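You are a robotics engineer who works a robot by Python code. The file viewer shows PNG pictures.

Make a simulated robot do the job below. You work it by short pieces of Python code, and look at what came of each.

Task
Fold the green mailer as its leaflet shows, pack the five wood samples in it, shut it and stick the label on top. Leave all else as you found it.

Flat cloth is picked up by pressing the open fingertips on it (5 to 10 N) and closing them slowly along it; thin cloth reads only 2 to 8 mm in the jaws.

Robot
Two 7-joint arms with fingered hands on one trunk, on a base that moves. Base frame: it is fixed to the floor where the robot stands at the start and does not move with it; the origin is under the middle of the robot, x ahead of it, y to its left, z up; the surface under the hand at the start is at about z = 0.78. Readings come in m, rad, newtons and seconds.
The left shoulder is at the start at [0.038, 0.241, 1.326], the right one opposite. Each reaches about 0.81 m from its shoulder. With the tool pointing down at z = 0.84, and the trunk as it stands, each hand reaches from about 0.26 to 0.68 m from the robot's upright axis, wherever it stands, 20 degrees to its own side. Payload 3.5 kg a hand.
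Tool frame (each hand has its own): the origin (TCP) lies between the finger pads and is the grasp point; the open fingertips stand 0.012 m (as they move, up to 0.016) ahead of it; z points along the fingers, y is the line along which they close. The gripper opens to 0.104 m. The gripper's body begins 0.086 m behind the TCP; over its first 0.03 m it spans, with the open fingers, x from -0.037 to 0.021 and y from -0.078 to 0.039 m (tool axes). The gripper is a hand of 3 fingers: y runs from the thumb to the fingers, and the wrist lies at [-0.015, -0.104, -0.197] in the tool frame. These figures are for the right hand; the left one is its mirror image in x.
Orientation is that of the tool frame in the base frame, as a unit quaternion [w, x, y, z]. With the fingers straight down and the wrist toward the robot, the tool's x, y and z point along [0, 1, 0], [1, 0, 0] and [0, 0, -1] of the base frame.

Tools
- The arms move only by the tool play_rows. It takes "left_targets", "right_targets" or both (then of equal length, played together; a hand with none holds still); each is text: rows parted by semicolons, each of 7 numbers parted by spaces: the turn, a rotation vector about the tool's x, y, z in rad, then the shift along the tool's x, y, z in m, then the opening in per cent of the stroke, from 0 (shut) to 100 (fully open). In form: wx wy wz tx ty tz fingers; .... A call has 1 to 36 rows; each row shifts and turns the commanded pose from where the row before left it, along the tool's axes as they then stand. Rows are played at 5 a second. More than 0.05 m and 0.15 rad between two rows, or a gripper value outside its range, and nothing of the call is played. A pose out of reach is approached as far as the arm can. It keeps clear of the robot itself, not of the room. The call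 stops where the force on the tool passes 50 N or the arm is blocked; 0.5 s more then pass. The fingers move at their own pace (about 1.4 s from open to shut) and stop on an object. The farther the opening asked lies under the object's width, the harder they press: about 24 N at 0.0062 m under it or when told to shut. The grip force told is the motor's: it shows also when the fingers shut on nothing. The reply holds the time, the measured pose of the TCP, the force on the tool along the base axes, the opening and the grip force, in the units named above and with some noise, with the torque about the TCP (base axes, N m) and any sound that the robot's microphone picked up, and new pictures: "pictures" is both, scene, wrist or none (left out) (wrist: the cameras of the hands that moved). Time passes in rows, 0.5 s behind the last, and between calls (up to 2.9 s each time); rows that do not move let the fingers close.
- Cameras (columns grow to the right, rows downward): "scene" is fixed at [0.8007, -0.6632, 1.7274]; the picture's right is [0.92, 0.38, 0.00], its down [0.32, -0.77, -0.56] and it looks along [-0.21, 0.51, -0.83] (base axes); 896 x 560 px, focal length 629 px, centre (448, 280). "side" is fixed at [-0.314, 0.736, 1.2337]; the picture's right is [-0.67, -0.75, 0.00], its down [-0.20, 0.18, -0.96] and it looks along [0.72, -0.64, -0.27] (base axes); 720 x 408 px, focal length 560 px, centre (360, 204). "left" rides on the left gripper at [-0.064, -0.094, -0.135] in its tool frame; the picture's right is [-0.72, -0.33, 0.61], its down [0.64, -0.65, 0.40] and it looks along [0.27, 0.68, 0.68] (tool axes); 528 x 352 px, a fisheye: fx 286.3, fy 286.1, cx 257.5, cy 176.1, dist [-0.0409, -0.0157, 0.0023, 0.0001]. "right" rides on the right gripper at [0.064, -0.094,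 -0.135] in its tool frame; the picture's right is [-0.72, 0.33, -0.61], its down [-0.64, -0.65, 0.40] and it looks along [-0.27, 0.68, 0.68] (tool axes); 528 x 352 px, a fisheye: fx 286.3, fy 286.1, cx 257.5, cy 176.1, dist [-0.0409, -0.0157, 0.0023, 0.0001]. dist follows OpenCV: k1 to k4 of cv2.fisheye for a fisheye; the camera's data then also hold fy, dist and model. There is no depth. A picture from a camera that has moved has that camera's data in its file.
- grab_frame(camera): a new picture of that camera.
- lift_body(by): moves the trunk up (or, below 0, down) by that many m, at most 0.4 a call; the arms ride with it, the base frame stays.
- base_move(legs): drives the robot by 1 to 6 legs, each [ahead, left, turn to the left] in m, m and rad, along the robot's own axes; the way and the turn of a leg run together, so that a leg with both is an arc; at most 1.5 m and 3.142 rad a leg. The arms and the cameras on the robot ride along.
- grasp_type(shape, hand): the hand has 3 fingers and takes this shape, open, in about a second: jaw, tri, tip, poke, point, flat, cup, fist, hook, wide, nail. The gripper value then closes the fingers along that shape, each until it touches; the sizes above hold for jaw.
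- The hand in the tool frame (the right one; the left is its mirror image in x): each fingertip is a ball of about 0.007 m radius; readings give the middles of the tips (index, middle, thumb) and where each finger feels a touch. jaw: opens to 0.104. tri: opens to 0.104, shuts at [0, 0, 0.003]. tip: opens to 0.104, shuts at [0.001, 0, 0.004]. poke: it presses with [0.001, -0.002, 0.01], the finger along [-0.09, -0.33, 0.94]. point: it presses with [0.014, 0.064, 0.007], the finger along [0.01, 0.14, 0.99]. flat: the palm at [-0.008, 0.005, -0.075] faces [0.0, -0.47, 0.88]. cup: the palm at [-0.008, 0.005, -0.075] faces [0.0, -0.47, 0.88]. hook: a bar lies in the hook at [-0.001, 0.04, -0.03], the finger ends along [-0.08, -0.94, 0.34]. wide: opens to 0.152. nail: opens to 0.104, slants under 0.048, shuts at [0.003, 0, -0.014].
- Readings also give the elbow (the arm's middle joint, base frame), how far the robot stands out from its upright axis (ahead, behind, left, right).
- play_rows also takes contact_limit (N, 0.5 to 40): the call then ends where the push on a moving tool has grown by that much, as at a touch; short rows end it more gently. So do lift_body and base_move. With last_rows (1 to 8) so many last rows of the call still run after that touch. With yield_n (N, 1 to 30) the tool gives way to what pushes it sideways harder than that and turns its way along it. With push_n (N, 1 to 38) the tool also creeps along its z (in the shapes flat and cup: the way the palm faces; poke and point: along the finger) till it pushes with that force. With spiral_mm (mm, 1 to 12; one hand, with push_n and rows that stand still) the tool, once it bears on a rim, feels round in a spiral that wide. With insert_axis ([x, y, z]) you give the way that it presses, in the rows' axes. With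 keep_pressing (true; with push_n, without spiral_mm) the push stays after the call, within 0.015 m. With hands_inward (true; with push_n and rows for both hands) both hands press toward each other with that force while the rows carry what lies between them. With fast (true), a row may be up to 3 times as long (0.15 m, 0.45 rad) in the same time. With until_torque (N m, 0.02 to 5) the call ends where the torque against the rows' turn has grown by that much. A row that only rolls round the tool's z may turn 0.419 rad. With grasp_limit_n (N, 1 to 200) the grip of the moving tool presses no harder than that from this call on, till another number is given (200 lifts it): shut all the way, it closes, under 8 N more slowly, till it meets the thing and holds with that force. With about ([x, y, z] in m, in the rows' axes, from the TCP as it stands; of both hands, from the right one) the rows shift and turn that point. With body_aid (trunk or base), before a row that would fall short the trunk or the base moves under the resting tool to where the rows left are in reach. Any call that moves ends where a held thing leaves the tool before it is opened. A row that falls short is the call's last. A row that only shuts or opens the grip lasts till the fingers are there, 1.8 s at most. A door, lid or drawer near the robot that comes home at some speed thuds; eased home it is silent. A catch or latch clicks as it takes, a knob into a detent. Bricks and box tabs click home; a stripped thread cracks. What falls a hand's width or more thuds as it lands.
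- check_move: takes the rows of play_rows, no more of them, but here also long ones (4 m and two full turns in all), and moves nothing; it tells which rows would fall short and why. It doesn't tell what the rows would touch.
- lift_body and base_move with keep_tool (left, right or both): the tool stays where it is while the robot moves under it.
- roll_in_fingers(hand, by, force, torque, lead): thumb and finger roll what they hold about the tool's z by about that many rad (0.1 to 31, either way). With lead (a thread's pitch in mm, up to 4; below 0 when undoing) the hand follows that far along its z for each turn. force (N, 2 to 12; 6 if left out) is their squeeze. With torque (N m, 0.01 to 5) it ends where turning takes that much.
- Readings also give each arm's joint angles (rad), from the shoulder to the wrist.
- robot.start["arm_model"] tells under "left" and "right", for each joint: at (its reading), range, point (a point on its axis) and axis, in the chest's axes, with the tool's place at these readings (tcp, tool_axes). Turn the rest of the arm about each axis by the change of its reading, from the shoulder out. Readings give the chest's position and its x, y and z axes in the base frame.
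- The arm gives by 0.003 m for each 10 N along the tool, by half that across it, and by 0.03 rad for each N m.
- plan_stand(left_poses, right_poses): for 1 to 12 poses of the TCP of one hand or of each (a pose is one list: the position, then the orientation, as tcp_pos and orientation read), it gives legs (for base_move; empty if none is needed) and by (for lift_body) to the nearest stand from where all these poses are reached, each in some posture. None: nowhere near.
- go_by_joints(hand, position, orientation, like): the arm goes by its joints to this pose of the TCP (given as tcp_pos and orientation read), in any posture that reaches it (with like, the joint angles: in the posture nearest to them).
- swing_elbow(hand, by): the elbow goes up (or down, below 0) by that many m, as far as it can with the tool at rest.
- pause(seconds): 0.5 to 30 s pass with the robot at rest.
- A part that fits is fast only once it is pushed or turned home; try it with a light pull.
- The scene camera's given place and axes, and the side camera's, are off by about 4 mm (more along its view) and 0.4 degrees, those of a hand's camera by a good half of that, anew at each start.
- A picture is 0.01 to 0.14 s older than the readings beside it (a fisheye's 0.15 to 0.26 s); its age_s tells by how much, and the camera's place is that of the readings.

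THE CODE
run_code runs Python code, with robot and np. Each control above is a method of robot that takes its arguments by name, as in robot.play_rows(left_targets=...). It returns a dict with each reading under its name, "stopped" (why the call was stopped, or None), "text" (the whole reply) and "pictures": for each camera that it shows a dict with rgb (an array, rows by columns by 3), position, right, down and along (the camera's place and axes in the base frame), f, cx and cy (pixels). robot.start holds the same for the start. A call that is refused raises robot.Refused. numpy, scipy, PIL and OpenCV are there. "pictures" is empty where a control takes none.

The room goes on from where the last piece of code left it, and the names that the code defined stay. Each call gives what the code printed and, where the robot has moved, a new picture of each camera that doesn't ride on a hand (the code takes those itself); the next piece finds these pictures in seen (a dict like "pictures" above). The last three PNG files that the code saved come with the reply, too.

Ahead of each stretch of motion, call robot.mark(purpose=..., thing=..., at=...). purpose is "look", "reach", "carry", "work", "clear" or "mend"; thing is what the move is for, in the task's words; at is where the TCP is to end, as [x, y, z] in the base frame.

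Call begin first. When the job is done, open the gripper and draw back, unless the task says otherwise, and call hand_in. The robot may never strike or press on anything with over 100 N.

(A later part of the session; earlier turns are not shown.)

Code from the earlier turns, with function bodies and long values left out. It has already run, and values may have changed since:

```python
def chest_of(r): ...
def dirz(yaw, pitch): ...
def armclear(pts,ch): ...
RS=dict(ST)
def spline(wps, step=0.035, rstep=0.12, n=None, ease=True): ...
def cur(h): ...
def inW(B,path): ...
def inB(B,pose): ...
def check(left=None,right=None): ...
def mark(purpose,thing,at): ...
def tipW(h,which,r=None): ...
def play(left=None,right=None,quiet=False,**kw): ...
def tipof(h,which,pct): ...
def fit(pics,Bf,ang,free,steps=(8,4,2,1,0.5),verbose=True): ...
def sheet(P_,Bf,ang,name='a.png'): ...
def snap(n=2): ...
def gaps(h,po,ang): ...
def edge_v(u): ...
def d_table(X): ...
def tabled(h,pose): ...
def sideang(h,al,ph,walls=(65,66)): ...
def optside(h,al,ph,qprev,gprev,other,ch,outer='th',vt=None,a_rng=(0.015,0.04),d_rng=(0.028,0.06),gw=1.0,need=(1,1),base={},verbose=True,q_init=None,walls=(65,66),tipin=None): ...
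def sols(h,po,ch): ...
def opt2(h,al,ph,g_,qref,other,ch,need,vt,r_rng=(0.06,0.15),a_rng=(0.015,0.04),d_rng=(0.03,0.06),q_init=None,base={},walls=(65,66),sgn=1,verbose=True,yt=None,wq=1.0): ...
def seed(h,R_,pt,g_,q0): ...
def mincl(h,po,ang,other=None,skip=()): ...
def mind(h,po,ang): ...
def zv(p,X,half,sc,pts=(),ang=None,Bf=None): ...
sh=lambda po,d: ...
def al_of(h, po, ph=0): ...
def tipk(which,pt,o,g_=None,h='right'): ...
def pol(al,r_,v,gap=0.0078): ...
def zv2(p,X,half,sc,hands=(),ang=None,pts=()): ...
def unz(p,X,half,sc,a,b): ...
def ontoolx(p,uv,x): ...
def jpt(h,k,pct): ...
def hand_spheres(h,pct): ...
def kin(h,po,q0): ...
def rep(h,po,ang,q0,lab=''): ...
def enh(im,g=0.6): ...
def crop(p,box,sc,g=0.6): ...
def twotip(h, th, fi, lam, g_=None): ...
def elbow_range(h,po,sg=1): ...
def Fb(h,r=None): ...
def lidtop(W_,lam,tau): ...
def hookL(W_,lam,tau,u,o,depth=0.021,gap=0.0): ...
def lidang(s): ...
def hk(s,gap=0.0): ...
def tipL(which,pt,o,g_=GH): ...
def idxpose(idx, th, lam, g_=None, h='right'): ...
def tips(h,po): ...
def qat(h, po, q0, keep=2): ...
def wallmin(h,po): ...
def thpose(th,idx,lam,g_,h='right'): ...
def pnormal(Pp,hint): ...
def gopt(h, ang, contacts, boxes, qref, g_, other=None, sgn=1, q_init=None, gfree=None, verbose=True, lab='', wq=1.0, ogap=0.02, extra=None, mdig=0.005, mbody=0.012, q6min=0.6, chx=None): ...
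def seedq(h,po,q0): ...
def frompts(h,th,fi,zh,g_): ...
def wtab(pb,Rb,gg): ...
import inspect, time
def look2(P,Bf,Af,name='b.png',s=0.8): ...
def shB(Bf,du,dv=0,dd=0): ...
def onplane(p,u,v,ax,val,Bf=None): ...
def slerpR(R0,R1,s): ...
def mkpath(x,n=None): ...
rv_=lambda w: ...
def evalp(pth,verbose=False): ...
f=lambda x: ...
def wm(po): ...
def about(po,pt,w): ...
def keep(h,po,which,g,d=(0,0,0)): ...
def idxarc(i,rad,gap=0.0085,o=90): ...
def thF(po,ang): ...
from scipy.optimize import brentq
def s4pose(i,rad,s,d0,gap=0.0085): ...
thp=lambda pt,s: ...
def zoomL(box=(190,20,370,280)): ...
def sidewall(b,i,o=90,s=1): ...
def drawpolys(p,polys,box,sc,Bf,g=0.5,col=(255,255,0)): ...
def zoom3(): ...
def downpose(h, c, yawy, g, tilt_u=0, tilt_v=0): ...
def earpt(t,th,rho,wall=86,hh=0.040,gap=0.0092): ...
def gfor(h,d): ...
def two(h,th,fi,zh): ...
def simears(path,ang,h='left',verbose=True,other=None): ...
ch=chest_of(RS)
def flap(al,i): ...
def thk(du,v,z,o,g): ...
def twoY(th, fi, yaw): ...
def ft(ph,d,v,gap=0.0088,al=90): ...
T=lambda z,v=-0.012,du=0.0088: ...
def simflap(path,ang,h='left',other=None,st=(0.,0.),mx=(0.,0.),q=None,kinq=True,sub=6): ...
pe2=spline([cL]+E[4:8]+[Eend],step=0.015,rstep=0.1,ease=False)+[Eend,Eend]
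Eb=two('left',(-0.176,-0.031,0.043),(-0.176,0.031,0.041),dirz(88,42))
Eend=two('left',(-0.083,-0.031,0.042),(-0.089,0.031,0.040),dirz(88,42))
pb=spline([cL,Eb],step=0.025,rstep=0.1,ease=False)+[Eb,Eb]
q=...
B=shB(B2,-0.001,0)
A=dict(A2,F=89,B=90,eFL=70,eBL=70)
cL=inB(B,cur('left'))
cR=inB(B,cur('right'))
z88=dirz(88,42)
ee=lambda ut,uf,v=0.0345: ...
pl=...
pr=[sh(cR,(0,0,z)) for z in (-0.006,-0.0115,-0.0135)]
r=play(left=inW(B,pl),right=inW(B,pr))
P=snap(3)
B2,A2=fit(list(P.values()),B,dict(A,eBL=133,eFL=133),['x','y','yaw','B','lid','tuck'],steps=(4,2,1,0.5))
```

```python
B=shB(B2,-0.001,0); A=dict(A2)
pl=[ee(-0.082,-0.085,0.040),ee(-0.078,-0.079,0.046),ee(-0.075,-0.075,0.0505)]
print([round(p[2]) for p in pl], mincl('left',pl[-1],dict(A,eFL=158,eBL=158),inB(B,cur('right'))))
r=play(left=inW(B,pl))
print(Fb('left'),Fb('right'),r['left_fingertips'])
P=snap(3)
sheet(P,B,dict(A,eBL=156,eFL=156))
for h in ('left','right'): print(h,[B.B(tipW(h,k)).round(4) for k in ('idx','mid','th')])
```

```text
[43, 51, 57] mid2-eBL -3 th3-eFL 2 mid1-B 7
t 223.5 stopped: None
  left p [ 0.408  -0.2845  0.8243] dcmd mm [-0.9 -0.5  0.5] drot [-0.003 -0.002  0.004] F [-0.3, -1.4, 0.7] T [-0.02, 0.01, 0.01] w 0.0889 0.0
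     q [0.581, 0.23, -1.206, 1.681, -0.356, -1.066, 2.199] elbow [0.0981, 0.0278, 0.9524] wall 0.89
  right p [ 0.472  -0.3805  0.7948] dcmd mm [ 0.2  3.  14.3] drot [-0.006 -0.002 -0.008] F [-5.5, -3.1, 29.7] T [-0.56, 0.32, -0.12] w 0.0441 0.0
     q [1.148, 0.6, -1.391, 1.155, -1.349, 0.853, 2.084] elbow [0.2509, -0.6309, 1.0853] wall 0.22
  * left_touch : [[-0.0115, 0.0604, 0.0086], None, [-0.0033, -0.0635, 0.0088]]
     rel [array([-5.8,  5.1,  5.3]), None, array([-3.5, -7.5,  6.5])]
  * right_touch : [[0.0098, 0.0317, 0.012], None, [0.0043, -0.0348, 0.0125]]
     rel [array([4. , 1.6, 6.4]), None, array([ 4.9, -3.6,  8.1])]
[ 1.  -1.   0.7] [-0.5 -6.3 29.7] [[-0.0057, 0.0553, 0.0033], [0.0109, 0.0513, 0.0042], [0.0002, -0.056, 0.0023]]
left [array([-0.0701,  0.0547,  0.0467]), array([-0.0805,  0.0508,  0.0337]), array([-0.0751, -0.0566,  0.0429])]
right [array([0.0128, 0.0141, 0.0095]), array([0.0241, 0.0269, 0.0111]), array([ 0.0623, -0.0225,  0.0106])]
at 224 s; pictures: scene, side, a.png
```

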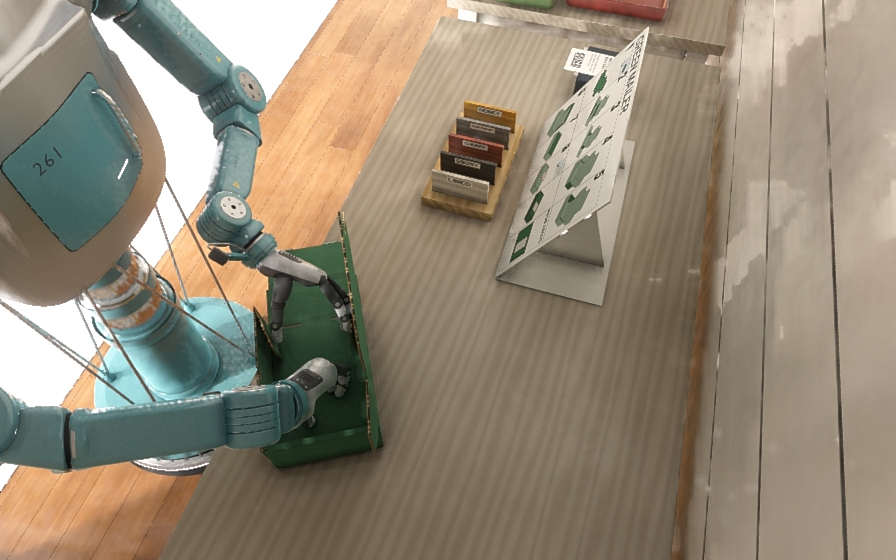

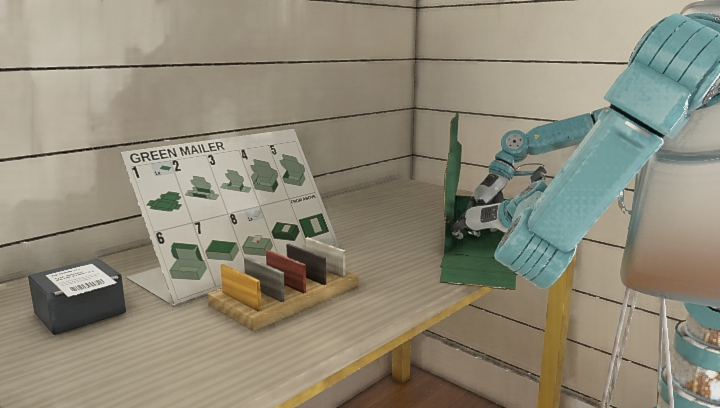

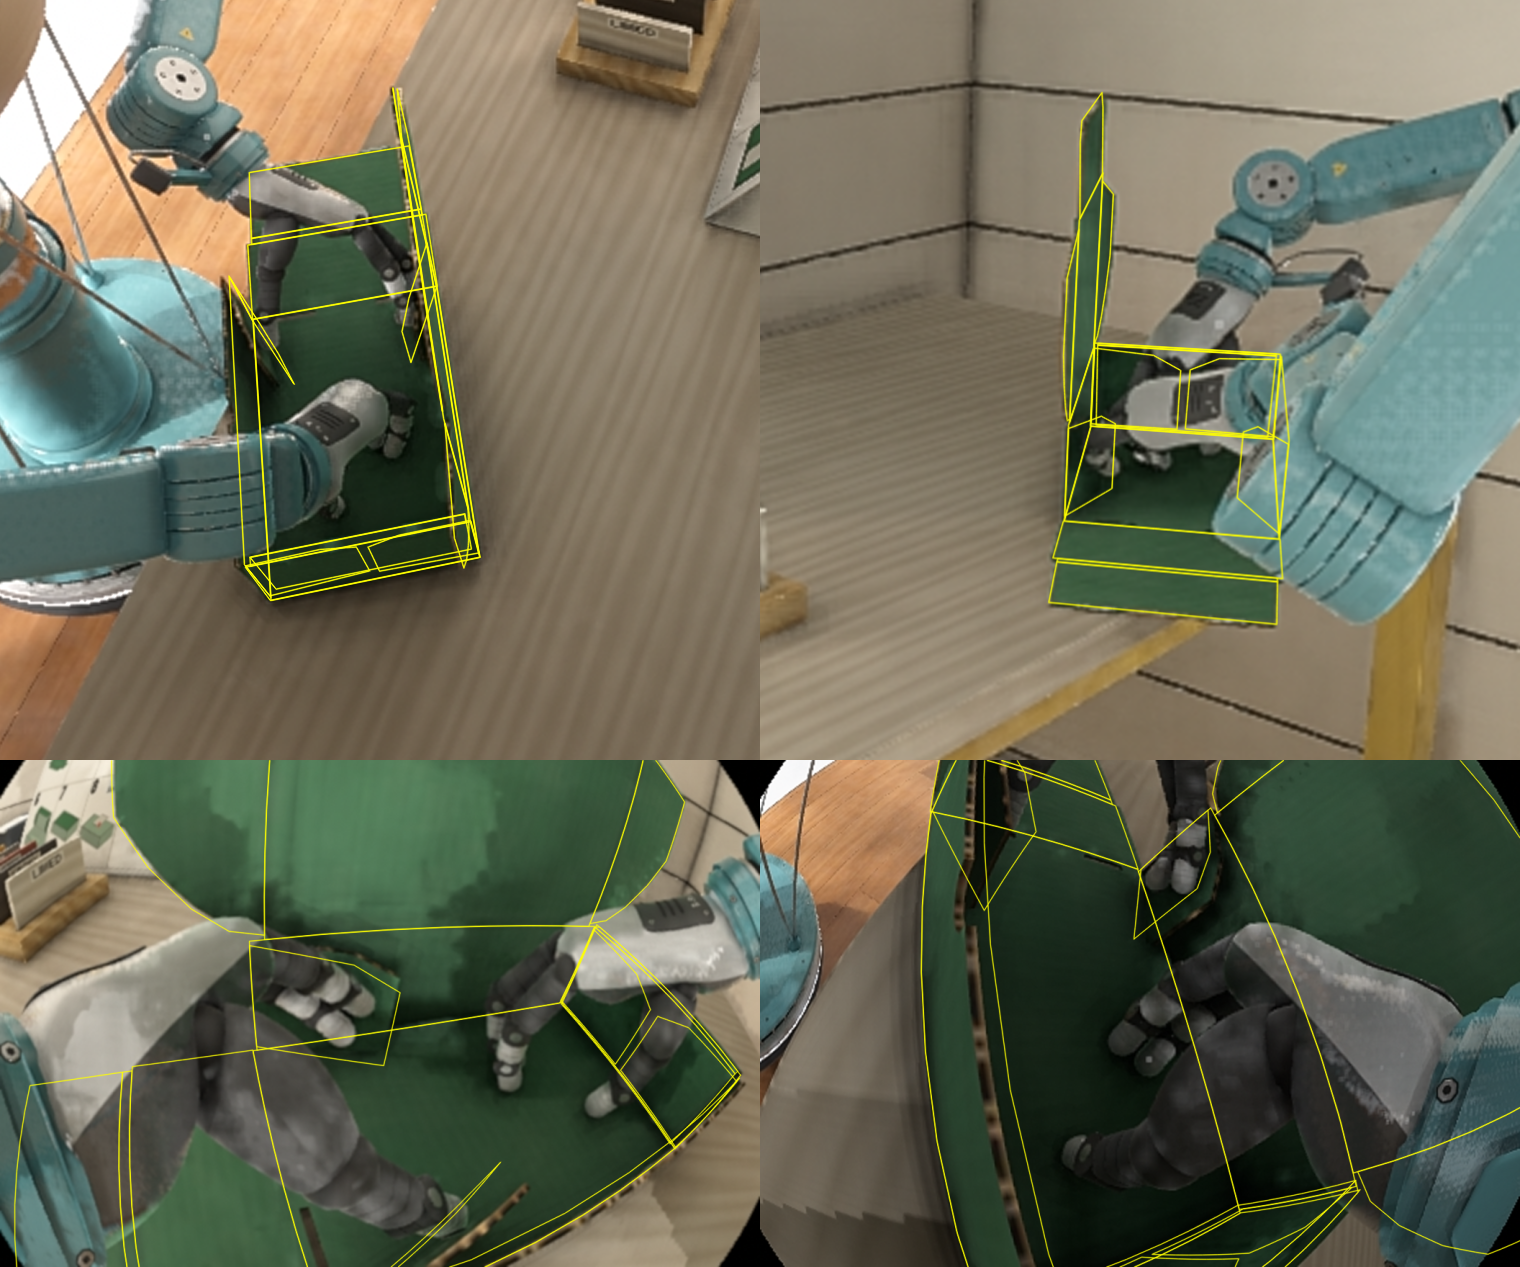

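```python
A.update(F=84,B=89.5,eFL=85,eBL=85)
cL=inB(B,cur('left'))
Kpre=thk(0.178,-0.042,-0.012,(74,20,0),38)
m0=(np.array([-0.130,0.002,0.046]),cL[1],57); m1=(np.array([-0.185,0.004,0.054]),slerpR(cL[1],Kpre[1],0.15),57); m2=(np.array([-0.262,-0.012,0.068]),slerpR(cL[1],Kpre[1],0.62),46)
m3=(Kpre[0]+[-0.008,0.003,0.026],slerpR(cL[1],Kpre[1],0.93),38)
pb=spline([cL,m0,m1,m2,m3,Kpre],step=0.035,rstep=0.135); print(len(pb))
q=np.array(RS['left_joint angles'])
for po in pb:
    q,e,pts=kin('left',po,q); print(po[0].round(3),round(po[2]),mincl('left',po,A),q.round(2),'body %.2f'%armclear(pts,ch))
check(left=inW(B,pb))
```

```text
16
[-0.096  0.001  0.044] 57 th2-eFL -11 mid2-eBL -9 mid2-B 8 [ 0.8   0.35 -1.5   1.76 -0.28 -1.15  2.47] body 0.08
[-0.116  0.002  0.045] 57 th3-eFL -9 idx2-eBL -9 mid2-B 12 [ 0.78  0.41 -1.5   1.83 -0.29 -1.16  2.47] body 0.07
[-0.139  0.002  0.047] 57 idx3-eBL -0 th3-eFL 7 idx3-B 22 [ 0.77  0.49 -1.52  1.89 -0.35 -1.15  2.48] body 0.07
[-0.166  0.003  0.051] 57 idx3-eBL 25 idx2-wL 32 th3-oL 33 [ 0.75  0.58 -1.55  1.96 -0.47 -1.13  2.49] body 0.06
[-0.189  0.004  0.055] 57 th3-oL 32 th3-bL 33 th3-iL 34 [ 0.66  0.65 -1.51  2.   -0.63 -1.08  2.45] body 0.05
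[-0.207  0.003  0.058] 55 th3-iL 30 th3-bL 30 th3-oL 31 [ 0.57  0.71 -1.46  2.02 -0.8  -1.01  2.44] body 0.04
[-0.222  0.001  0.062] 53 th3-iL 28 th3-bL 34 th3-oL 37 [ 0.47  0.76 -1.4   2.02 -0.99 -0.93  2.44] body 0.04
[-0.236 -0.003  0.065] 50 th3-iL 27 th3-bL 43 th3-oL 48 [ 0.38  0.8  -1.34  2.   -1.2  -0.86  2.48] body 0.05
[-0.249 -0.007  0.067] 48 th3-iL 26 th3-bL 53 th3-table 55 [ 0.05  0.74 -0.96  1.97 -1.53 -0.6   2.52] body 0.06
[-0.261 -0.012  0.068] 46 th3-iL 25 th3-table 59 th3-bL 63 [ 0.3   0.86 -1.31  1.93 -1.62 -0.84  2.65] body 0.07
[-0.273 -0.017  0.067] 44 th3-iL 22 th3-table 64 th3-bL 74 [ 0.63  0.89 -1.77  1.88 -1.63 -1.1   2.69] body 0.09
[-0.285 -0.024  0.064] 42 th3-iL 21 th3-table 70 th3-bL 84 [ 0.87  0.83 -2.13  1.83 -1.62 -1.33  2.69] body 0.10
[-0.294 -0.03   0.059] 40 th3-iL 23 th3-table 75 th3-bL 91 [ 0.92  0.8  -2.24  1.77 -1.68 -1.41  2.67] body 0.12
[-0.299 -0.035  0.054] 39 th3-iL 23 th3-table 77 th3-bL 95 [ 0.85  0.81 -2.17  1.71 -1.79 -1.39  2.67] body 0.13
[-0.299 -0.038  0.045] 38 th3-iL 20 th3-table 76 th3-bL 93 [ 0.84  0.78 -2.18  1.63 -1.84 -1.42  2.66] body 0.14
[-0.292 -0.04   0.024] 38 th3-iL 17 mid3-table 66 idx3-bL 78 [ 0.81  0.7  -2.18  1.49 -1.88 -1.46  2.68] body 0.15
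every row is in reach
left fingertips at the last pose, as now bent (base frame): [[0.266, -0.148, 0.855], [0.276, -0.134, 0.85], [0.24, -0.118, 0.75]]
at 224 s; pictures: scene, side
```

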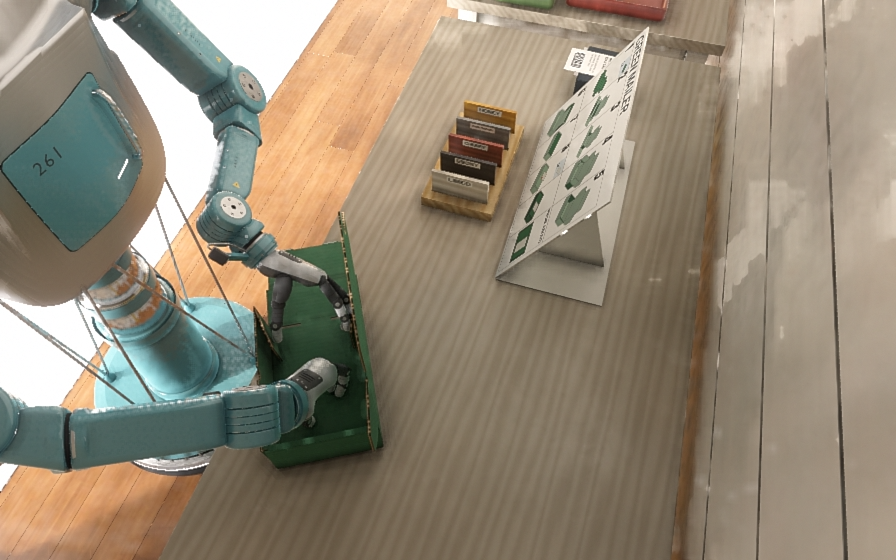

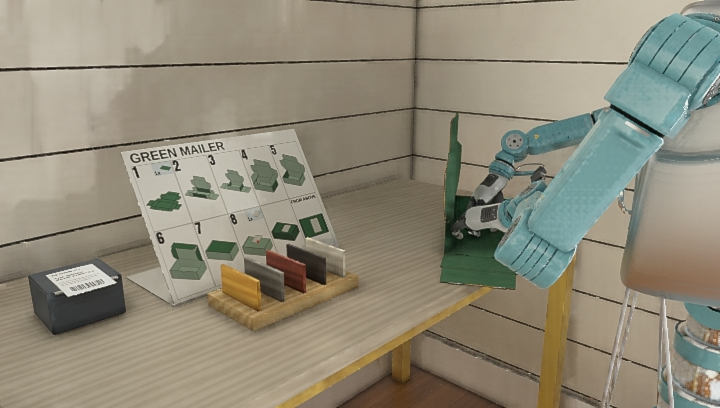

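```python
mark('reach','left side wall of the mailer',B.W(Kpre[0]))
r=play(left=inW(B,pb))
print(Fb('left'),Fb('right'),r['left_fingertips'])
P=snap(4); ch=chest_of(RS)
B2,A2=fit(list(P.values()),B,dict(A,eBL=90,eFL=90),['x','y','yaw','B','lid','tuck','wL'],steps=(4,2,1,0.5))
sheet(P,B2,A2)
for h in ('left','right'): print(h,[B2.B(tipW(h,k)).round(4) for k in ('idx','mid','th')])
```

```text
t 227.6 stopped: None
  left p [ 0.2531 -0.1299  0.8047] dcmd mm [-1.  -0.6  1.1] drot [-0.004 -0.003 -0.007] F [0.3, -0.1, 0.4] T [0.01, 0.02, 0.03] w 0.0579 0.2
     q [0.375, 0.787, -1.489, 1.487, -2.293, -1.148, 2.862] elbow [-0.0034, 0.1721, 0.992] wall 1.04
  right p [ 0.472  -0.3807  0.7944] dcmd mm [ 0.2  2.8 13.9] drot [-0.008 -0.002 -0.008] F [-5.0, -2.3, 28.8] T [-0.56, 0.3, -0.16] w 0.0455 0.0
     q [1.148, 0.6, -1.395, 1.155, -1.353, 0.852, 2.087] elbow [0.2509, -0.6309, 1.0853] wall 0.22
  * right_touch : [[0.0101, 0.0318, 0.0118], None, [0.0037, -0.0346, 0.0118]]
     rel [array([3.9, 1.4, 7.8]), None, array([ 4.4, -3.7,  9.8])]
[0.3 0.2 0.4] [-0.9 -5.4 28.8] [[-0.0056, 0.0361, 0.0039], [0.0109, 0.0366, 0.004], [-0.0001, -0.0375, 0.0031]]
fit [ 0.4518 -0.3475] 34.0 shift mm 0.25 0.0 {'B': 88.5, 'wR': 5.0, 'F': 84, 'eFR': 92, 'eBR': 91, 'oR': 90, 'iR': 180, 'lid': 1.8, 'tuck': -1.5, 'wL': 3.5, 'eBL': 90, 'eFL': 90} cost 4928
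left [array([-0.2748, -0.044 ,  0.0577]), array([-0.2791, -0.0281,  0.0581]), array([-0.3008, -0.0459, -0.0113])]
right [array([0.0121, 0.014 , 0.0107]), array([0.0238, 0.027 , 0.0107]), array([ 0.0622, -0.022 ,  0.0127])]
at 228 s; pictures: scene, side, a.png
```

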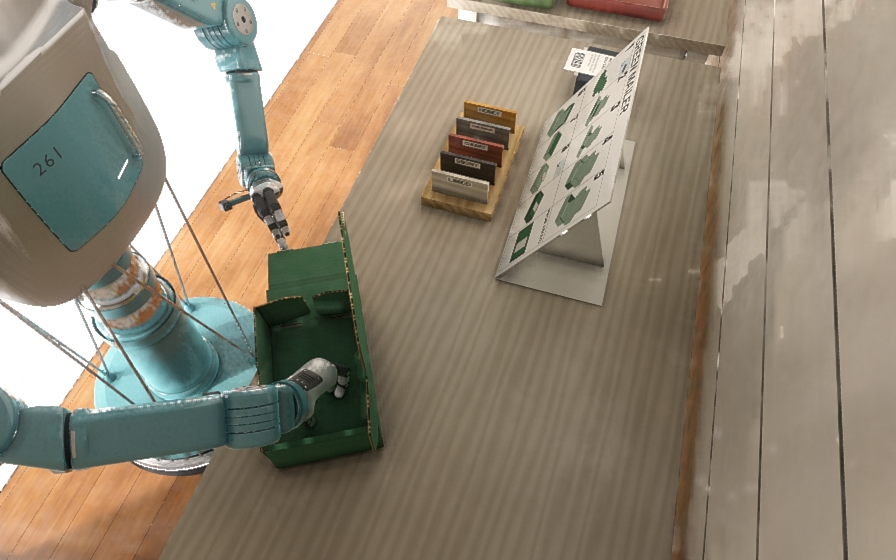

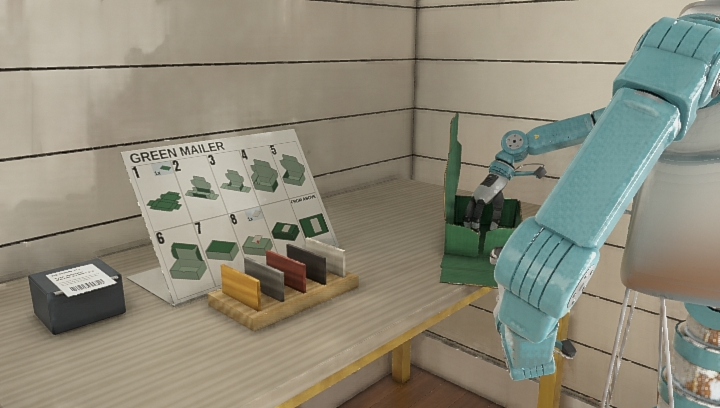

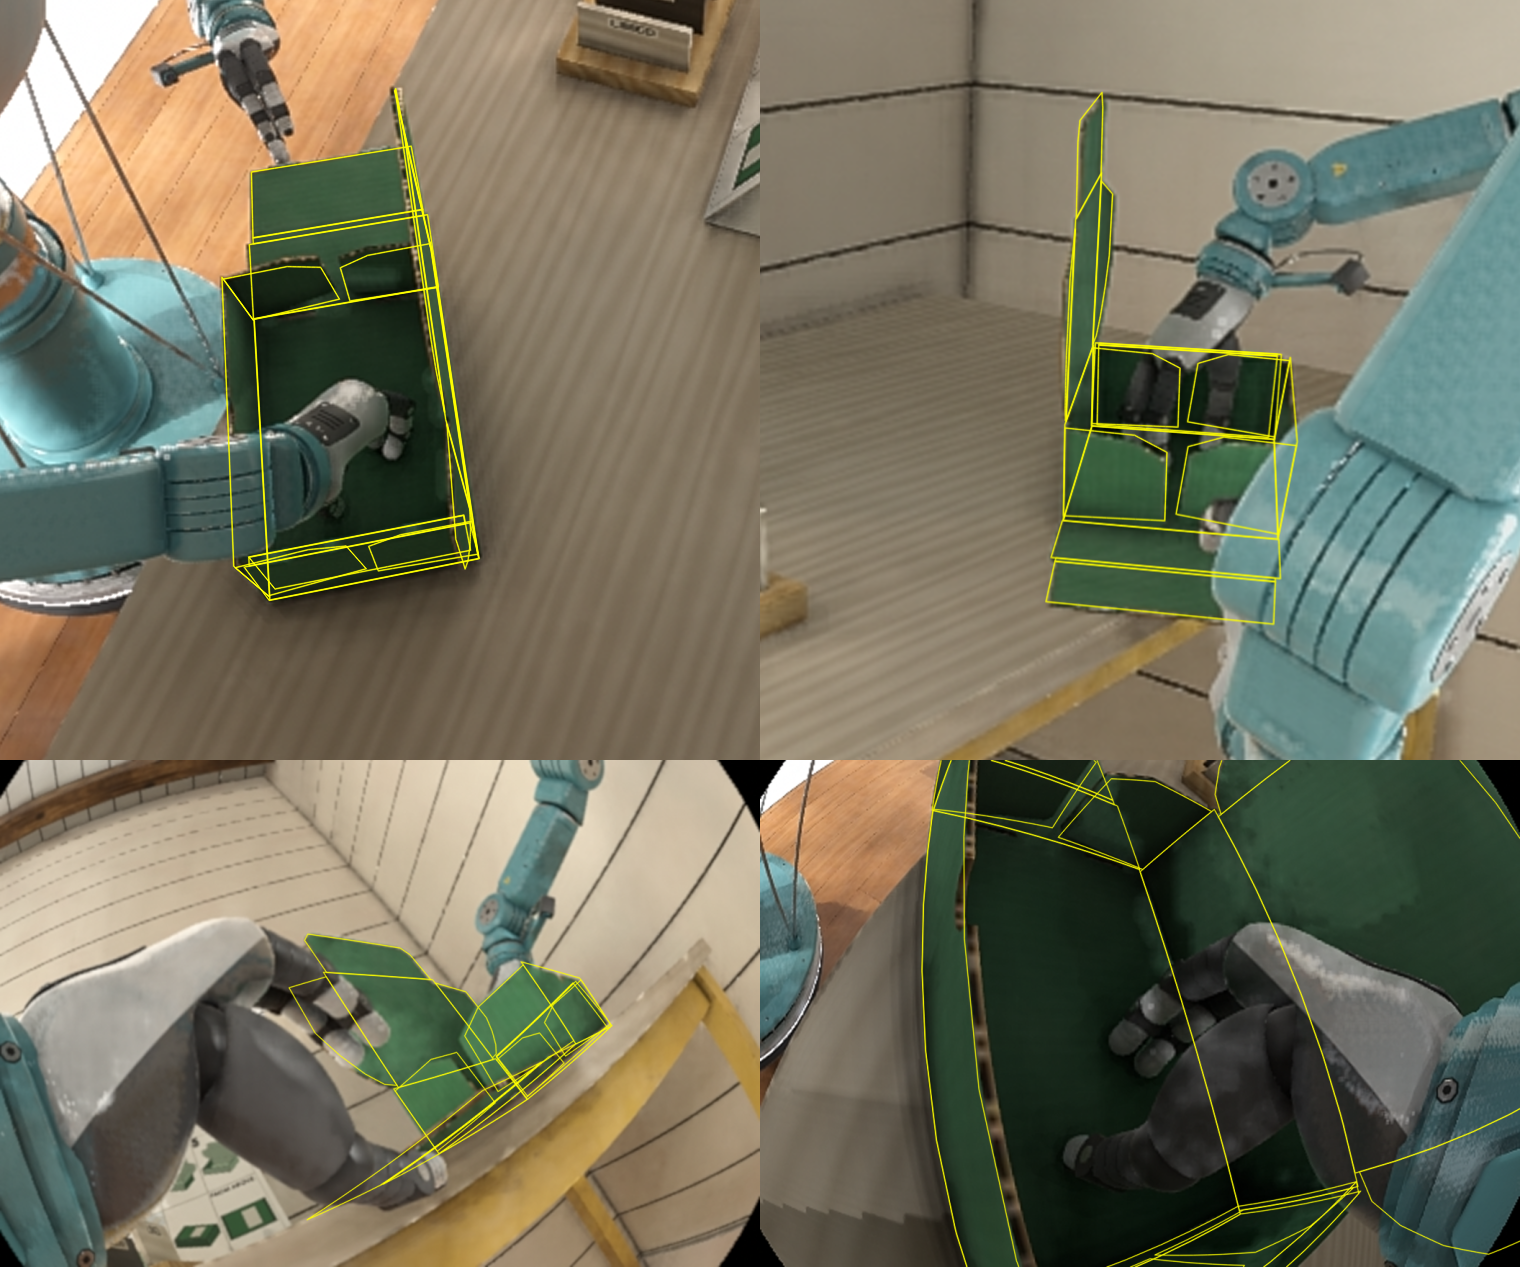

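```python
B=shB(B2,-0.001,0); A=dict(A2,eFL=83,eBL=83,wL=2); Aw=dict(A)
cL=inB(B,cur('left')); g4=41
KL=[cL,thk(0.144,-0.040,-0.0125,(74,20,0),g4),thk(0.134,-0.036,0.012,(74,20,0),g4),thk(0.110,-0.030,0.047,(74,20,0),g4),thk(0.073,-0.025,0.082,(74,18,-3),g4),
    thk(0.034,-0.020,0.099,(75,15,-5),g4),thk(0.012,-0.018,0.096,(76,13,-7),g4),thk(0.0095,-0.018,0.060,(76,13,-7),g4)]
D4=np.linalg.norm(tipof('left','fing',g4)-tipof('left','th',g4))
def rollpose(ph,d,vt,vf,yaw,D=D4,du=0.0088):
    f=ft(ph,d,vf); z=brentq(lambda z:np.linalg.norm(np.array(T(z,vt,du))-f)-D,0.0,min(f[2],0.078)); return twoY(T(z,vt,du),f,yaw)
KR=[KL[-1],rollpose(55,0.047,-0.016,0.002,77),rollpose(90,0.047,-0.014,0.001,78),rollpose(112,0.056,-0.012,0.0,79)]
pk=spline(KL,step=0.02,rstep=0.1,ease=False); pk2=spline(KR,step=0.015,rstep=0.13,ease=False); print(len(pk),len(pk2),[tips('left',p)[2][2] for p in KR])
st,mx,q=simflap(pk+pk2,Aw,other=inB(B,cur('right')))
check(left=inW(B,pk+pk2))
```

```text
13 8 [np.float64(0.06), np.float64(0.0583), np.float64(0.046), np.float64(0.0375)]
40 al   0 i   0 th3 i 5 s76 v-44 || th3-table 56 idx3-eFL 91 [ 0.8  0.7 -2.1  1.5 -1.9 -1.4  2.7] body 0.14 e 0.000
41 al   0 i   0 th3 i 1 s76 v-49 || th3-table 46 idx3-eFL 77 [ 0.9  0.6 -2.2  1.5 -1.8 -1.4  2.7] body 0.14 e 0.000
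41 al   5 i   5 th2 i -0 s73 v-49 || th3-table 40 idx3-eFL 72 [ 0.9  0.7 -2.2  1.6 -1.8 -1.4  2.6] body 0.13 e 0.000
41 al  12 i   9 th3 i -0 s44 v-34 || th3-table 39 idx3-eFL 67 [ 0.9  0.7 -2.1  1.6 -1.8 -1.3  2.6] body 0.12 e 0.000
41 al  19 i  13 th3 i -0 s37 v-31 || th3-table 43 idx3-eFL 66 [ 0.9  0.7 -2.1  1.7 -1.8 -1.3  2.6] body 0.12 e 0.000
41 al  27 i  17 th3 i -0 s31 v-29 || th3-table 52 th3-eFL 65 [ 1.   0.7 -2.1  1.7 -1.7 -1.2  2.6] body 0.11 e 0.000
41 al  37 i  21 th3 i -0 s27 v-27 || th3-eFL 50 th3-eBL 62 [ 1.   0.7 -2.1  1.8 -1.7 -1.2  2.5] body 0.10 e 0.000
41 al  46 i  25 th3 i -0 s24 v-25 || th3-eFL 39 th3-eBL 52 [ 1.   0.7 -2.   1.8 -1.7 -1.2  2.5] body 0.10 e 0.000
41 al  57 i  30 th3 i -0 s19 v-22 || th3-eFL 35 th3-eBL 47 [ 1.1  0.6 -2.1  1.8 -1.6 -1.3  2.5] body 0.10 e 0.000
41 al  67 i  38 th3 i -0 s17 v-19 || mid3-wL 70 th3-F 71 [ 1.1  0.6 -2.1  1.7 -1.6 -1.3  2.6] body 0.10 e 0.000
41 al  82 i  37 th3 i -0 s8 v-17 || th2-F 60 mid3-wL 67 [ 1.   0.5 -2.   1.6 -1.6 -1.3  2.6] body 0.11 e 0.000
41 al  88 i  24 th3 i -0 s-4 v-17 | idx3 i 11 s75 v-10 | mid3 i 14 s72 v7 || th2-F 56 mid3-wL 67 [ 1.   0.5 -2.   1.6 -1.6 -1.3  2.7] body 0.11 e 0.000
41 al  90 i  20 th3 o -0 s56 v-17 | idx3 i 0 s51 v-10 | mid3 i 3 s49 v7 || th2-table 50 th3-floor 51 [ 1.   0.4 -2.1  1.4 -1.6 -1.4  2.7] body 0.12 e 0.000
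41 al  90 i  29 th3 o -0 s56 v-17 | idx3 i -0 s51 v-8 | mid3 i 2 s48 v9 || th3-floor 51 th3-table 53 [ 1.   0.5 -2.1  1.5 -1.5 -1.2  2.6] body 0.12 e 0.000
41 al  89 i  40 th3 o -0 s55 v-16 | idx3 i -0 s51 v-7 | mid3 i 2 s48 v10 || th3-floor 50 th3-table 52 [ 1.   0.5 -1.9  1.6 -1.5 -1.   2.5] body 0.11 e 0.000
41 al  89 i  50 th3 o -0 s58 v-16 | idx3 i -0 s51 v-6 | mid3 i 1 s48 v11 || th3-floor 49 th3-table 51 [ 1.1  0.5 -2.   1.7 -1.3 -0.9  2.4] body 0.11 e 0.000
41 al  89 i  60 th3 o -0 s57 v-16 | idx3 i -0 s52 v-5 | mid3 i 1 s48 v12 || th3-floor 48 th3-table 49 [ 1.2  0.5 -2.   1.8 -1.1 -0.8  2.3] body 0.12 e 0.000
41 al  89 i  74 th3 o 0 s52 v-15 | idx3 i -0 s51 v-6 | mid3 i 0 s48 v11 || th3-floor 43 th3-table 44 [ 1.2  0.5 -2.   1.8 -1.  -0.7  2.2] body 0.12 e 0.000
41 al  89 i  90 th3 o -0 s46 v-14 | idx3 i 1 s53 v-7 | mid3 i -0 s50 v10 || th3-floor 36 th3-table 38 [ 1.2  0.5 -1.9  1.8 -0.8 -0.6  2. ] body 0.13 e 0.000
41 al  89 i 102 th3 o -0 s41 v-13 | idx3 i 1 s57 v-7 | mid3 i -0 s55 v10 || th3-floor 32 th3-table 33 [ 1.3  0.5 -2.   1.8 -0.5 -0.5  1.8] body 0.14 e 0.000
41 al  89 i 113 th3 o -0 s37 v-12 | idx3 i 1 s63 v-8 | mid3 i -0 s61 v9 || th3-floor 27 th3-table 29 [ 1.4  0.4 -2.1  1.7 -0.3 -0.5  1.7] body 0.15 e 0.000
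every row is in reach
left fingertips at the last pose, as now bent (base frame): [[0.408, -0.3, 0.848], [0.421, -0.288, 0.848], [0.368, -0.246, 0.818]]
at 228 s; pictures: scene, side
```

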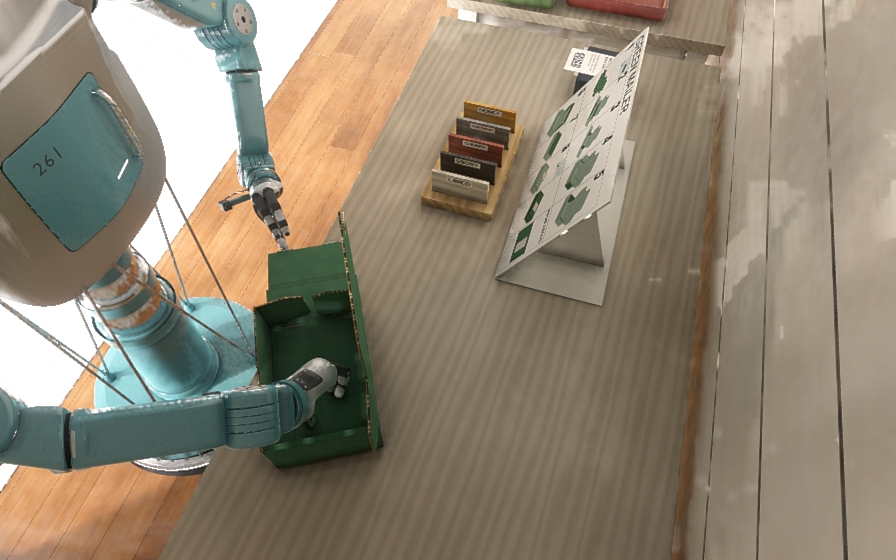

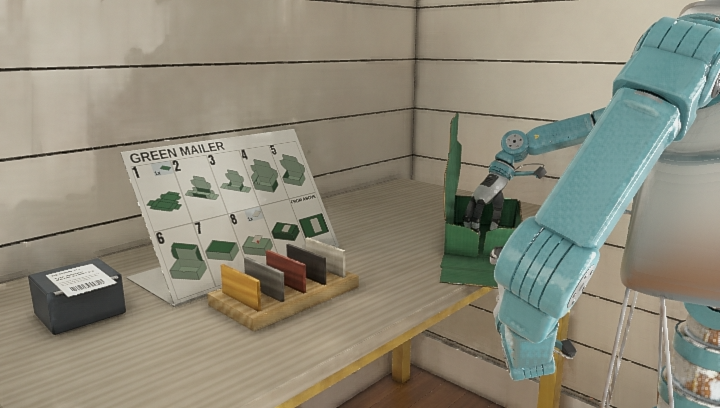

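```python
mark('work','left side wall of the mailer',B.W(pk[9][0]))
r=play(left=inW(B,pk[:10]))
print(Fb('left'),Fb('right'),r['left_fingertips'])
P=snap(3)
B2,A2=fit(list(P.values()),B,dict(A,oL=67,iL=38),['x','y','yaw','B','lid','oL','iL'],steps=(4,2,1,0.5))
sheet(P,B2,A2)
for h in ('left','right'): print(h,[B2.B(tipW(h,k)).round(4) for k in ('idx','mid','th')])
```

```text
t 230.0 stopped: None
  left p [ 0.352  -0.2297  0.9174] dcmd mm [-1.4 -0.4  0.1] drot [ 0.003 -0.004  0.003] F [-0.3, 0.3, -0.9] T [0.05, 0.06, -0.02] w 0.0616 0.1
     q [0.531, 0.611, -1.34, 1.71, -2.051, -0.798, 2.69] elbow [0.0485, 0.1328, 0.9765] wall 1.00
  right p [ 0.4722 -0.3804  0.7945] dcmd mm [ 0.4  3.1 14. ] drot [-0.    -0.    -0.008] F [-3.7, -2.4, 28.0] T [-0.33, 0.29, -0.08] w 0.0452 0.0
     q [1.143, 0.602, -1.388, 1.154, -1.344, 0.852, 2.075] elbow [0.2502, -0.6296, 1.0821] wall 0.22
  * left_touch : [None, None, [-0.002, -0.0378, 0.0103]]
     rel [None, None, array([-1.9,  0.8,  7.2])]
  * right_touch : [[0.0096, 0.0313, 0.0122], None, [0.0043, -0.0352, 0.0119]]
     rel [array([3.4, 0.9, 8.2]), None, array([ 5. , -4.3,  9.9])]
[-0.4 -0.1 -0.9] [-0.1 -4.4 28. ] [[-0.0061, 0.0371, 0.0043], [0.011, 0.0379, 0.004], [-0.0001, -0.0386, 0.0031]]
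fit [ 0.4524 -0.3474] 34.0 shift mm 1.25 0.5 {'B': 88.5, 'wR': 5.0, 'F': 84, 'eFR': 92, 'eBR': 91, 'oR': 90, 'iR': 180, 'lid': 0.2, 'tuck': -1.5, 'wL': 2, 'eBL': 83, 'eFL': 83, 'oL': 68, 'iL': 20} cost 4844
left [array([-0.1396, -0.0167,  0.1728]), array([-0.1445, -0.0003,  0.1723]), array([-0.1596, -0.0223,  0.0997])]
right [array([0.0117, 0.0138, 0.011 ]), array([0.0234, 0.0268, 0.011 ]), array([ 0.0618, -0.0221,  0.0125])]
at 230 s; pictures: scene, side, a.png
```

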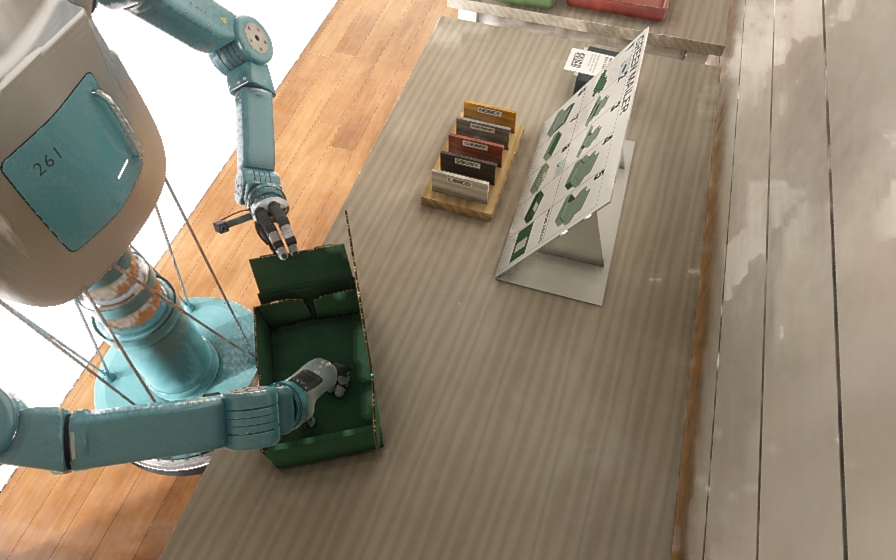

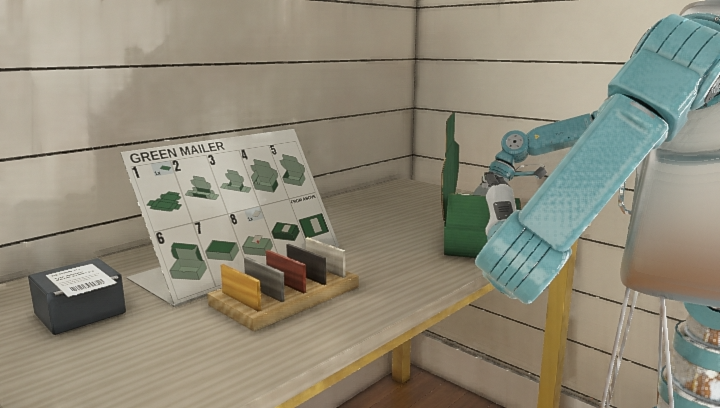

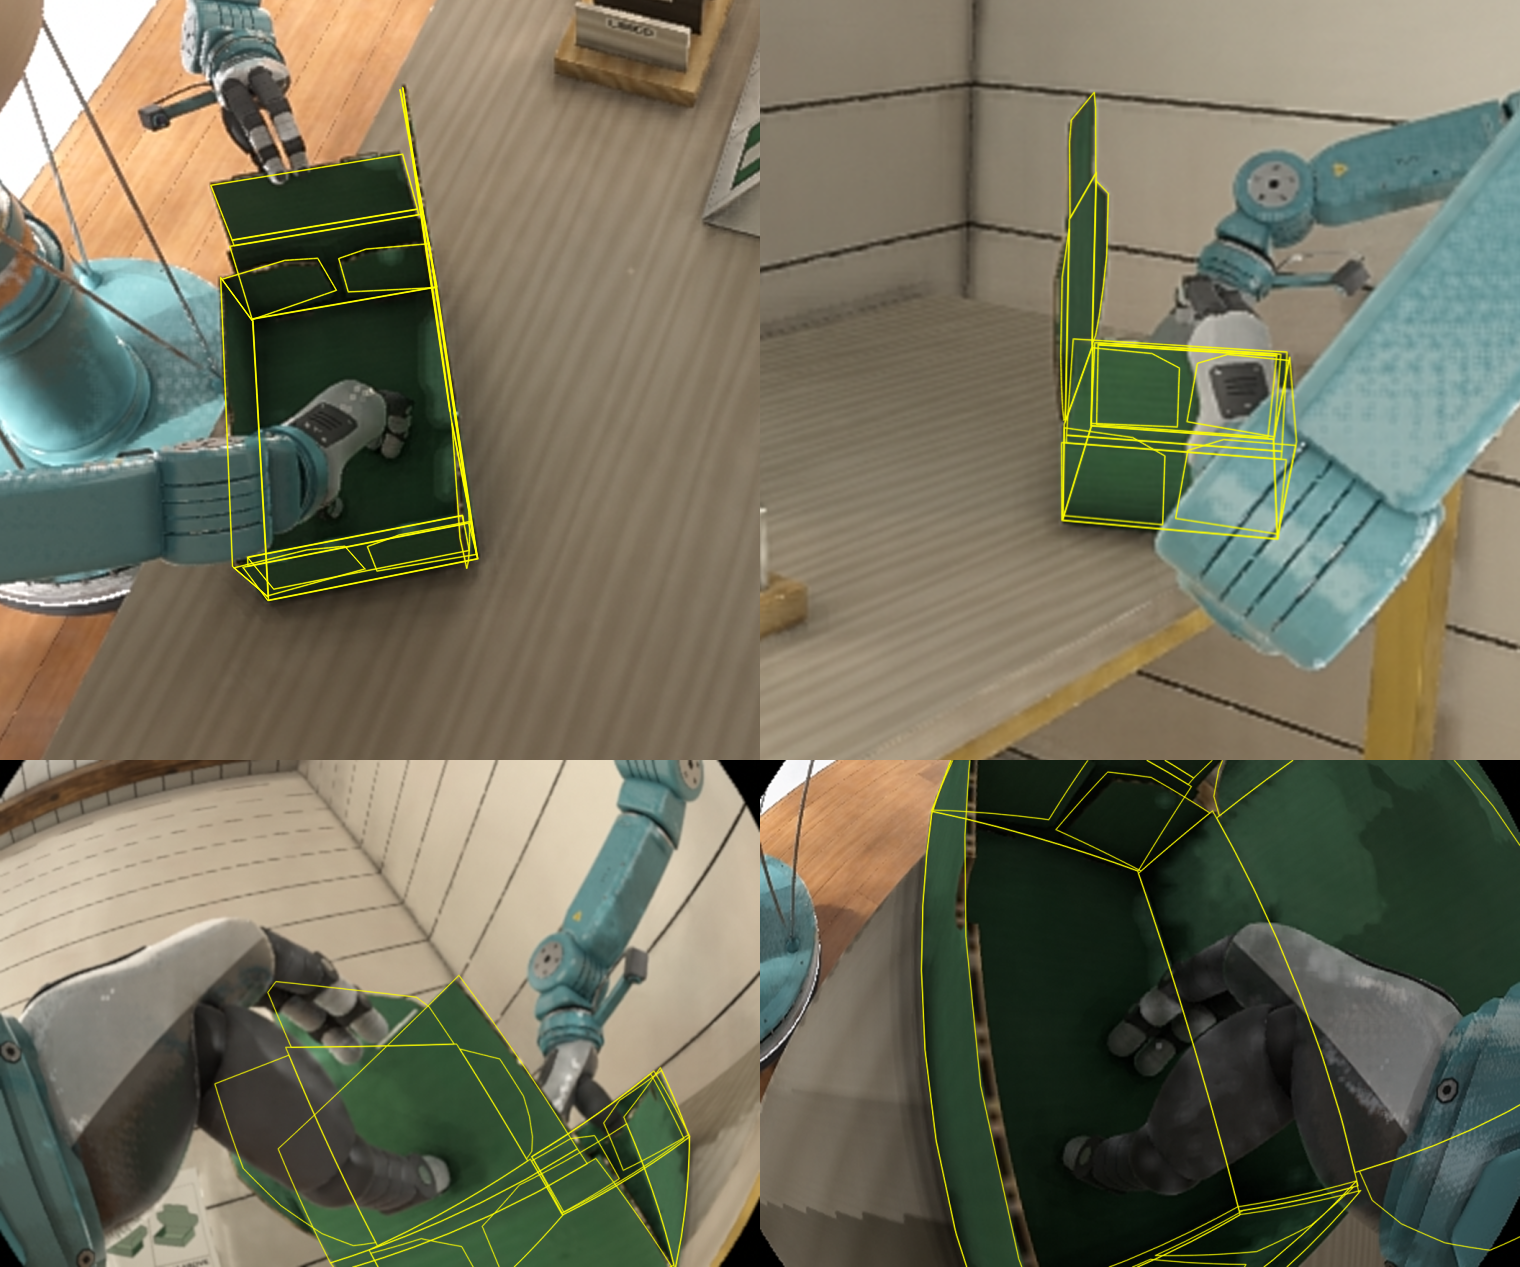

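```python
src=inspect.getsource(simflap).replace('k*0.707*(y[1]','k*1.1*(y[1]'); exec(src)
B=shB(B2,-0.001,0); A=dict(A2); cL=inB(B,cur('left'))
KL2=[cL,thk(0.006,-0.019,0.098,(74,11,-10),g4),thk(0.0095,-0.018,0.079,(74,9,-12),g4),thk(0.0095,-0.018,0.060,(75,12,-9),g4)]
pk=spline(KL2,step=0.016,rstep=0.1,ease=False)
KR=[KL2[-1],rollpose(55,0.047,-0.016,0.002,77),rollpose(90,0.047,-0.014,0.001,78),rollpose(112,0.056,-0.012,0.0,79)]
pk2=spline(KR,step=0.015,rstep=0.13,ease=False); print(len(pk),len(pk2))
st,mx,q=simflap([cL]+pk+pk2,Aw,other=inB(B,cur('right')),st=(68,20),mx=(68,20))
check(left=inW(B,pk+pk2))
```

```text
5 8
41 al  71 i  19 th3 i -0 s16 v-20 | mid3 i 12 s92 v1 IN || mid3-wL 70 th3-F 71 [ 1.   0.6 -2.   1.7 -1.6 -1.2  2.6] body 0.10 e 0.000
41 al  84 i  17 th3 i -0 s11 v-19 | idx3 i 10 s90 v-12 | mid3 i 10 s87 v5 || th2-F 60 mid3-wL 67 [ 1.   0.5 -2.   1.6 -1.6 -1.3  2.6] body 0.11 e 0.000
41 al  89 i  17 th3 i -0 s10 v-18 || th2-F 55 mid3-wL 64 [ 1.   0.4 -2.   1.6 -1.6 -1.3  2.6] body 0.11 e 0.000
41 al  90 i  12 th3 i -0 s-1 v-17 | idx3 i 6 s78 v-5 | mid3 i 8 s74 v12 || th2-F 54 mid3-wL 62 [ 1.   0.4 -2.   1.5 -1.6 -1.3  2.7] body 0.11 e 0.000
41 al  89 i  11 th3 o -0 s69 v-17 | idx3 i 0 s64 v-5 | mid3 i 3 s60 v12 || th2-F 54 flange-table 60 [ 0.9  0.4 -2.   1.4 -1.6 -1.4  2.7] body 0.11 e 0.000
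41 al  90 i  17 th3 o -0 s56 v-17 | idx3 i -0 s51 v-7 | mid3 i 3 s48 v10 || th2-table 50 th3-floor 51 [ 0.9  0.4 -2.   1.4 -1.6 -1.3  2.7] body 0.11 e 0.000
41 al  90 i  27 th3 o -0 s56 v-17 | idx3 i -0 s51 v-6 | mid3 i 2 s47 v10 || th3-floor 51 th2-table 53 [ 1.   0.4 -2.   1.5 -1.6 -1.2  2.6] body 0.11 e 0.000
41 al  89 i  38 th3 o -0 s55 v-16 | idx3 i -0 s51 v-6 | mid3 i 2 s47 v11 || th3-floor 50 th3-table 52 [ 0.9  0.5 -1.9  1.6 -1.5 -1.   2.5] body 0.11 e 0.000
41 al  89 i  49 th3 o -0 s58 v-16 | idx3 i -0 s51 v-5 | mid3 i 1 s47 v11 || th3-floor 49 th3-table 51 [ 1.   0.5 -1.9  1.7 -1.4 -0.9  2.4] body 0.11 e 0.000
41 al  90 i  58 th3 o 1 s57 v-16 | idx3 i -0 s51 v-5 | mid3 i 1 s48 v12 || th3-floor 48 th3-table 50 [ 1.1  0.5 -1.9  1.8 -1.2 -0.8  2.3] body 0.12 e 0.000
41 al  90 i  72 th3 o 1 s52 v-15 | idx3 i -0 s51 v-6 | mid3 i 0 s47 v11 || th3-floor 43 th3-table 45 [ 1.2  0.5 -2.   1.8 -1.  -0.7  2.2] body 0.12 e 0.000
41 al  89 i  89 th3 o 0 s46 v-14 | idx3 i 0 s53 v-7 | mid3 i -0 s50 v10 || th3-floor 36 th3-table 38 [ 1.2  0.5 -2.   1.8 -0.8 -0.6  2. ] body 0.13 e 0.000
41 al  89 i 102 th3 o -0 s41 v-13 | idx3 i 1 s57 v-7 | mid3 i -0 s55 v10 || th3-floor 32 th3-table 33 [ 1.3  0.5 -2.   1.8 -0.5 -0.6  1.8] body 0.14 e 0.000
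41 al  89 i 113 th3 o -0 s36 v-12 | idx3 i 1 s63 v-8 | mid3 i -0 s61 v9 || th3-floor 27 th3-table 29 [ 1.4  0.4 -2.   1.7 -0.3 -0.5  1.7] body 0.15 e 0.000
every row is in reach
left fingertips at the last pose, as now bent (base frame): [[0.41, -0.301, 0.849], [0.422, -0.289, 0.849], [0.367, -0.245, 0.818]]
at 230 s; pictures: scene, side
```

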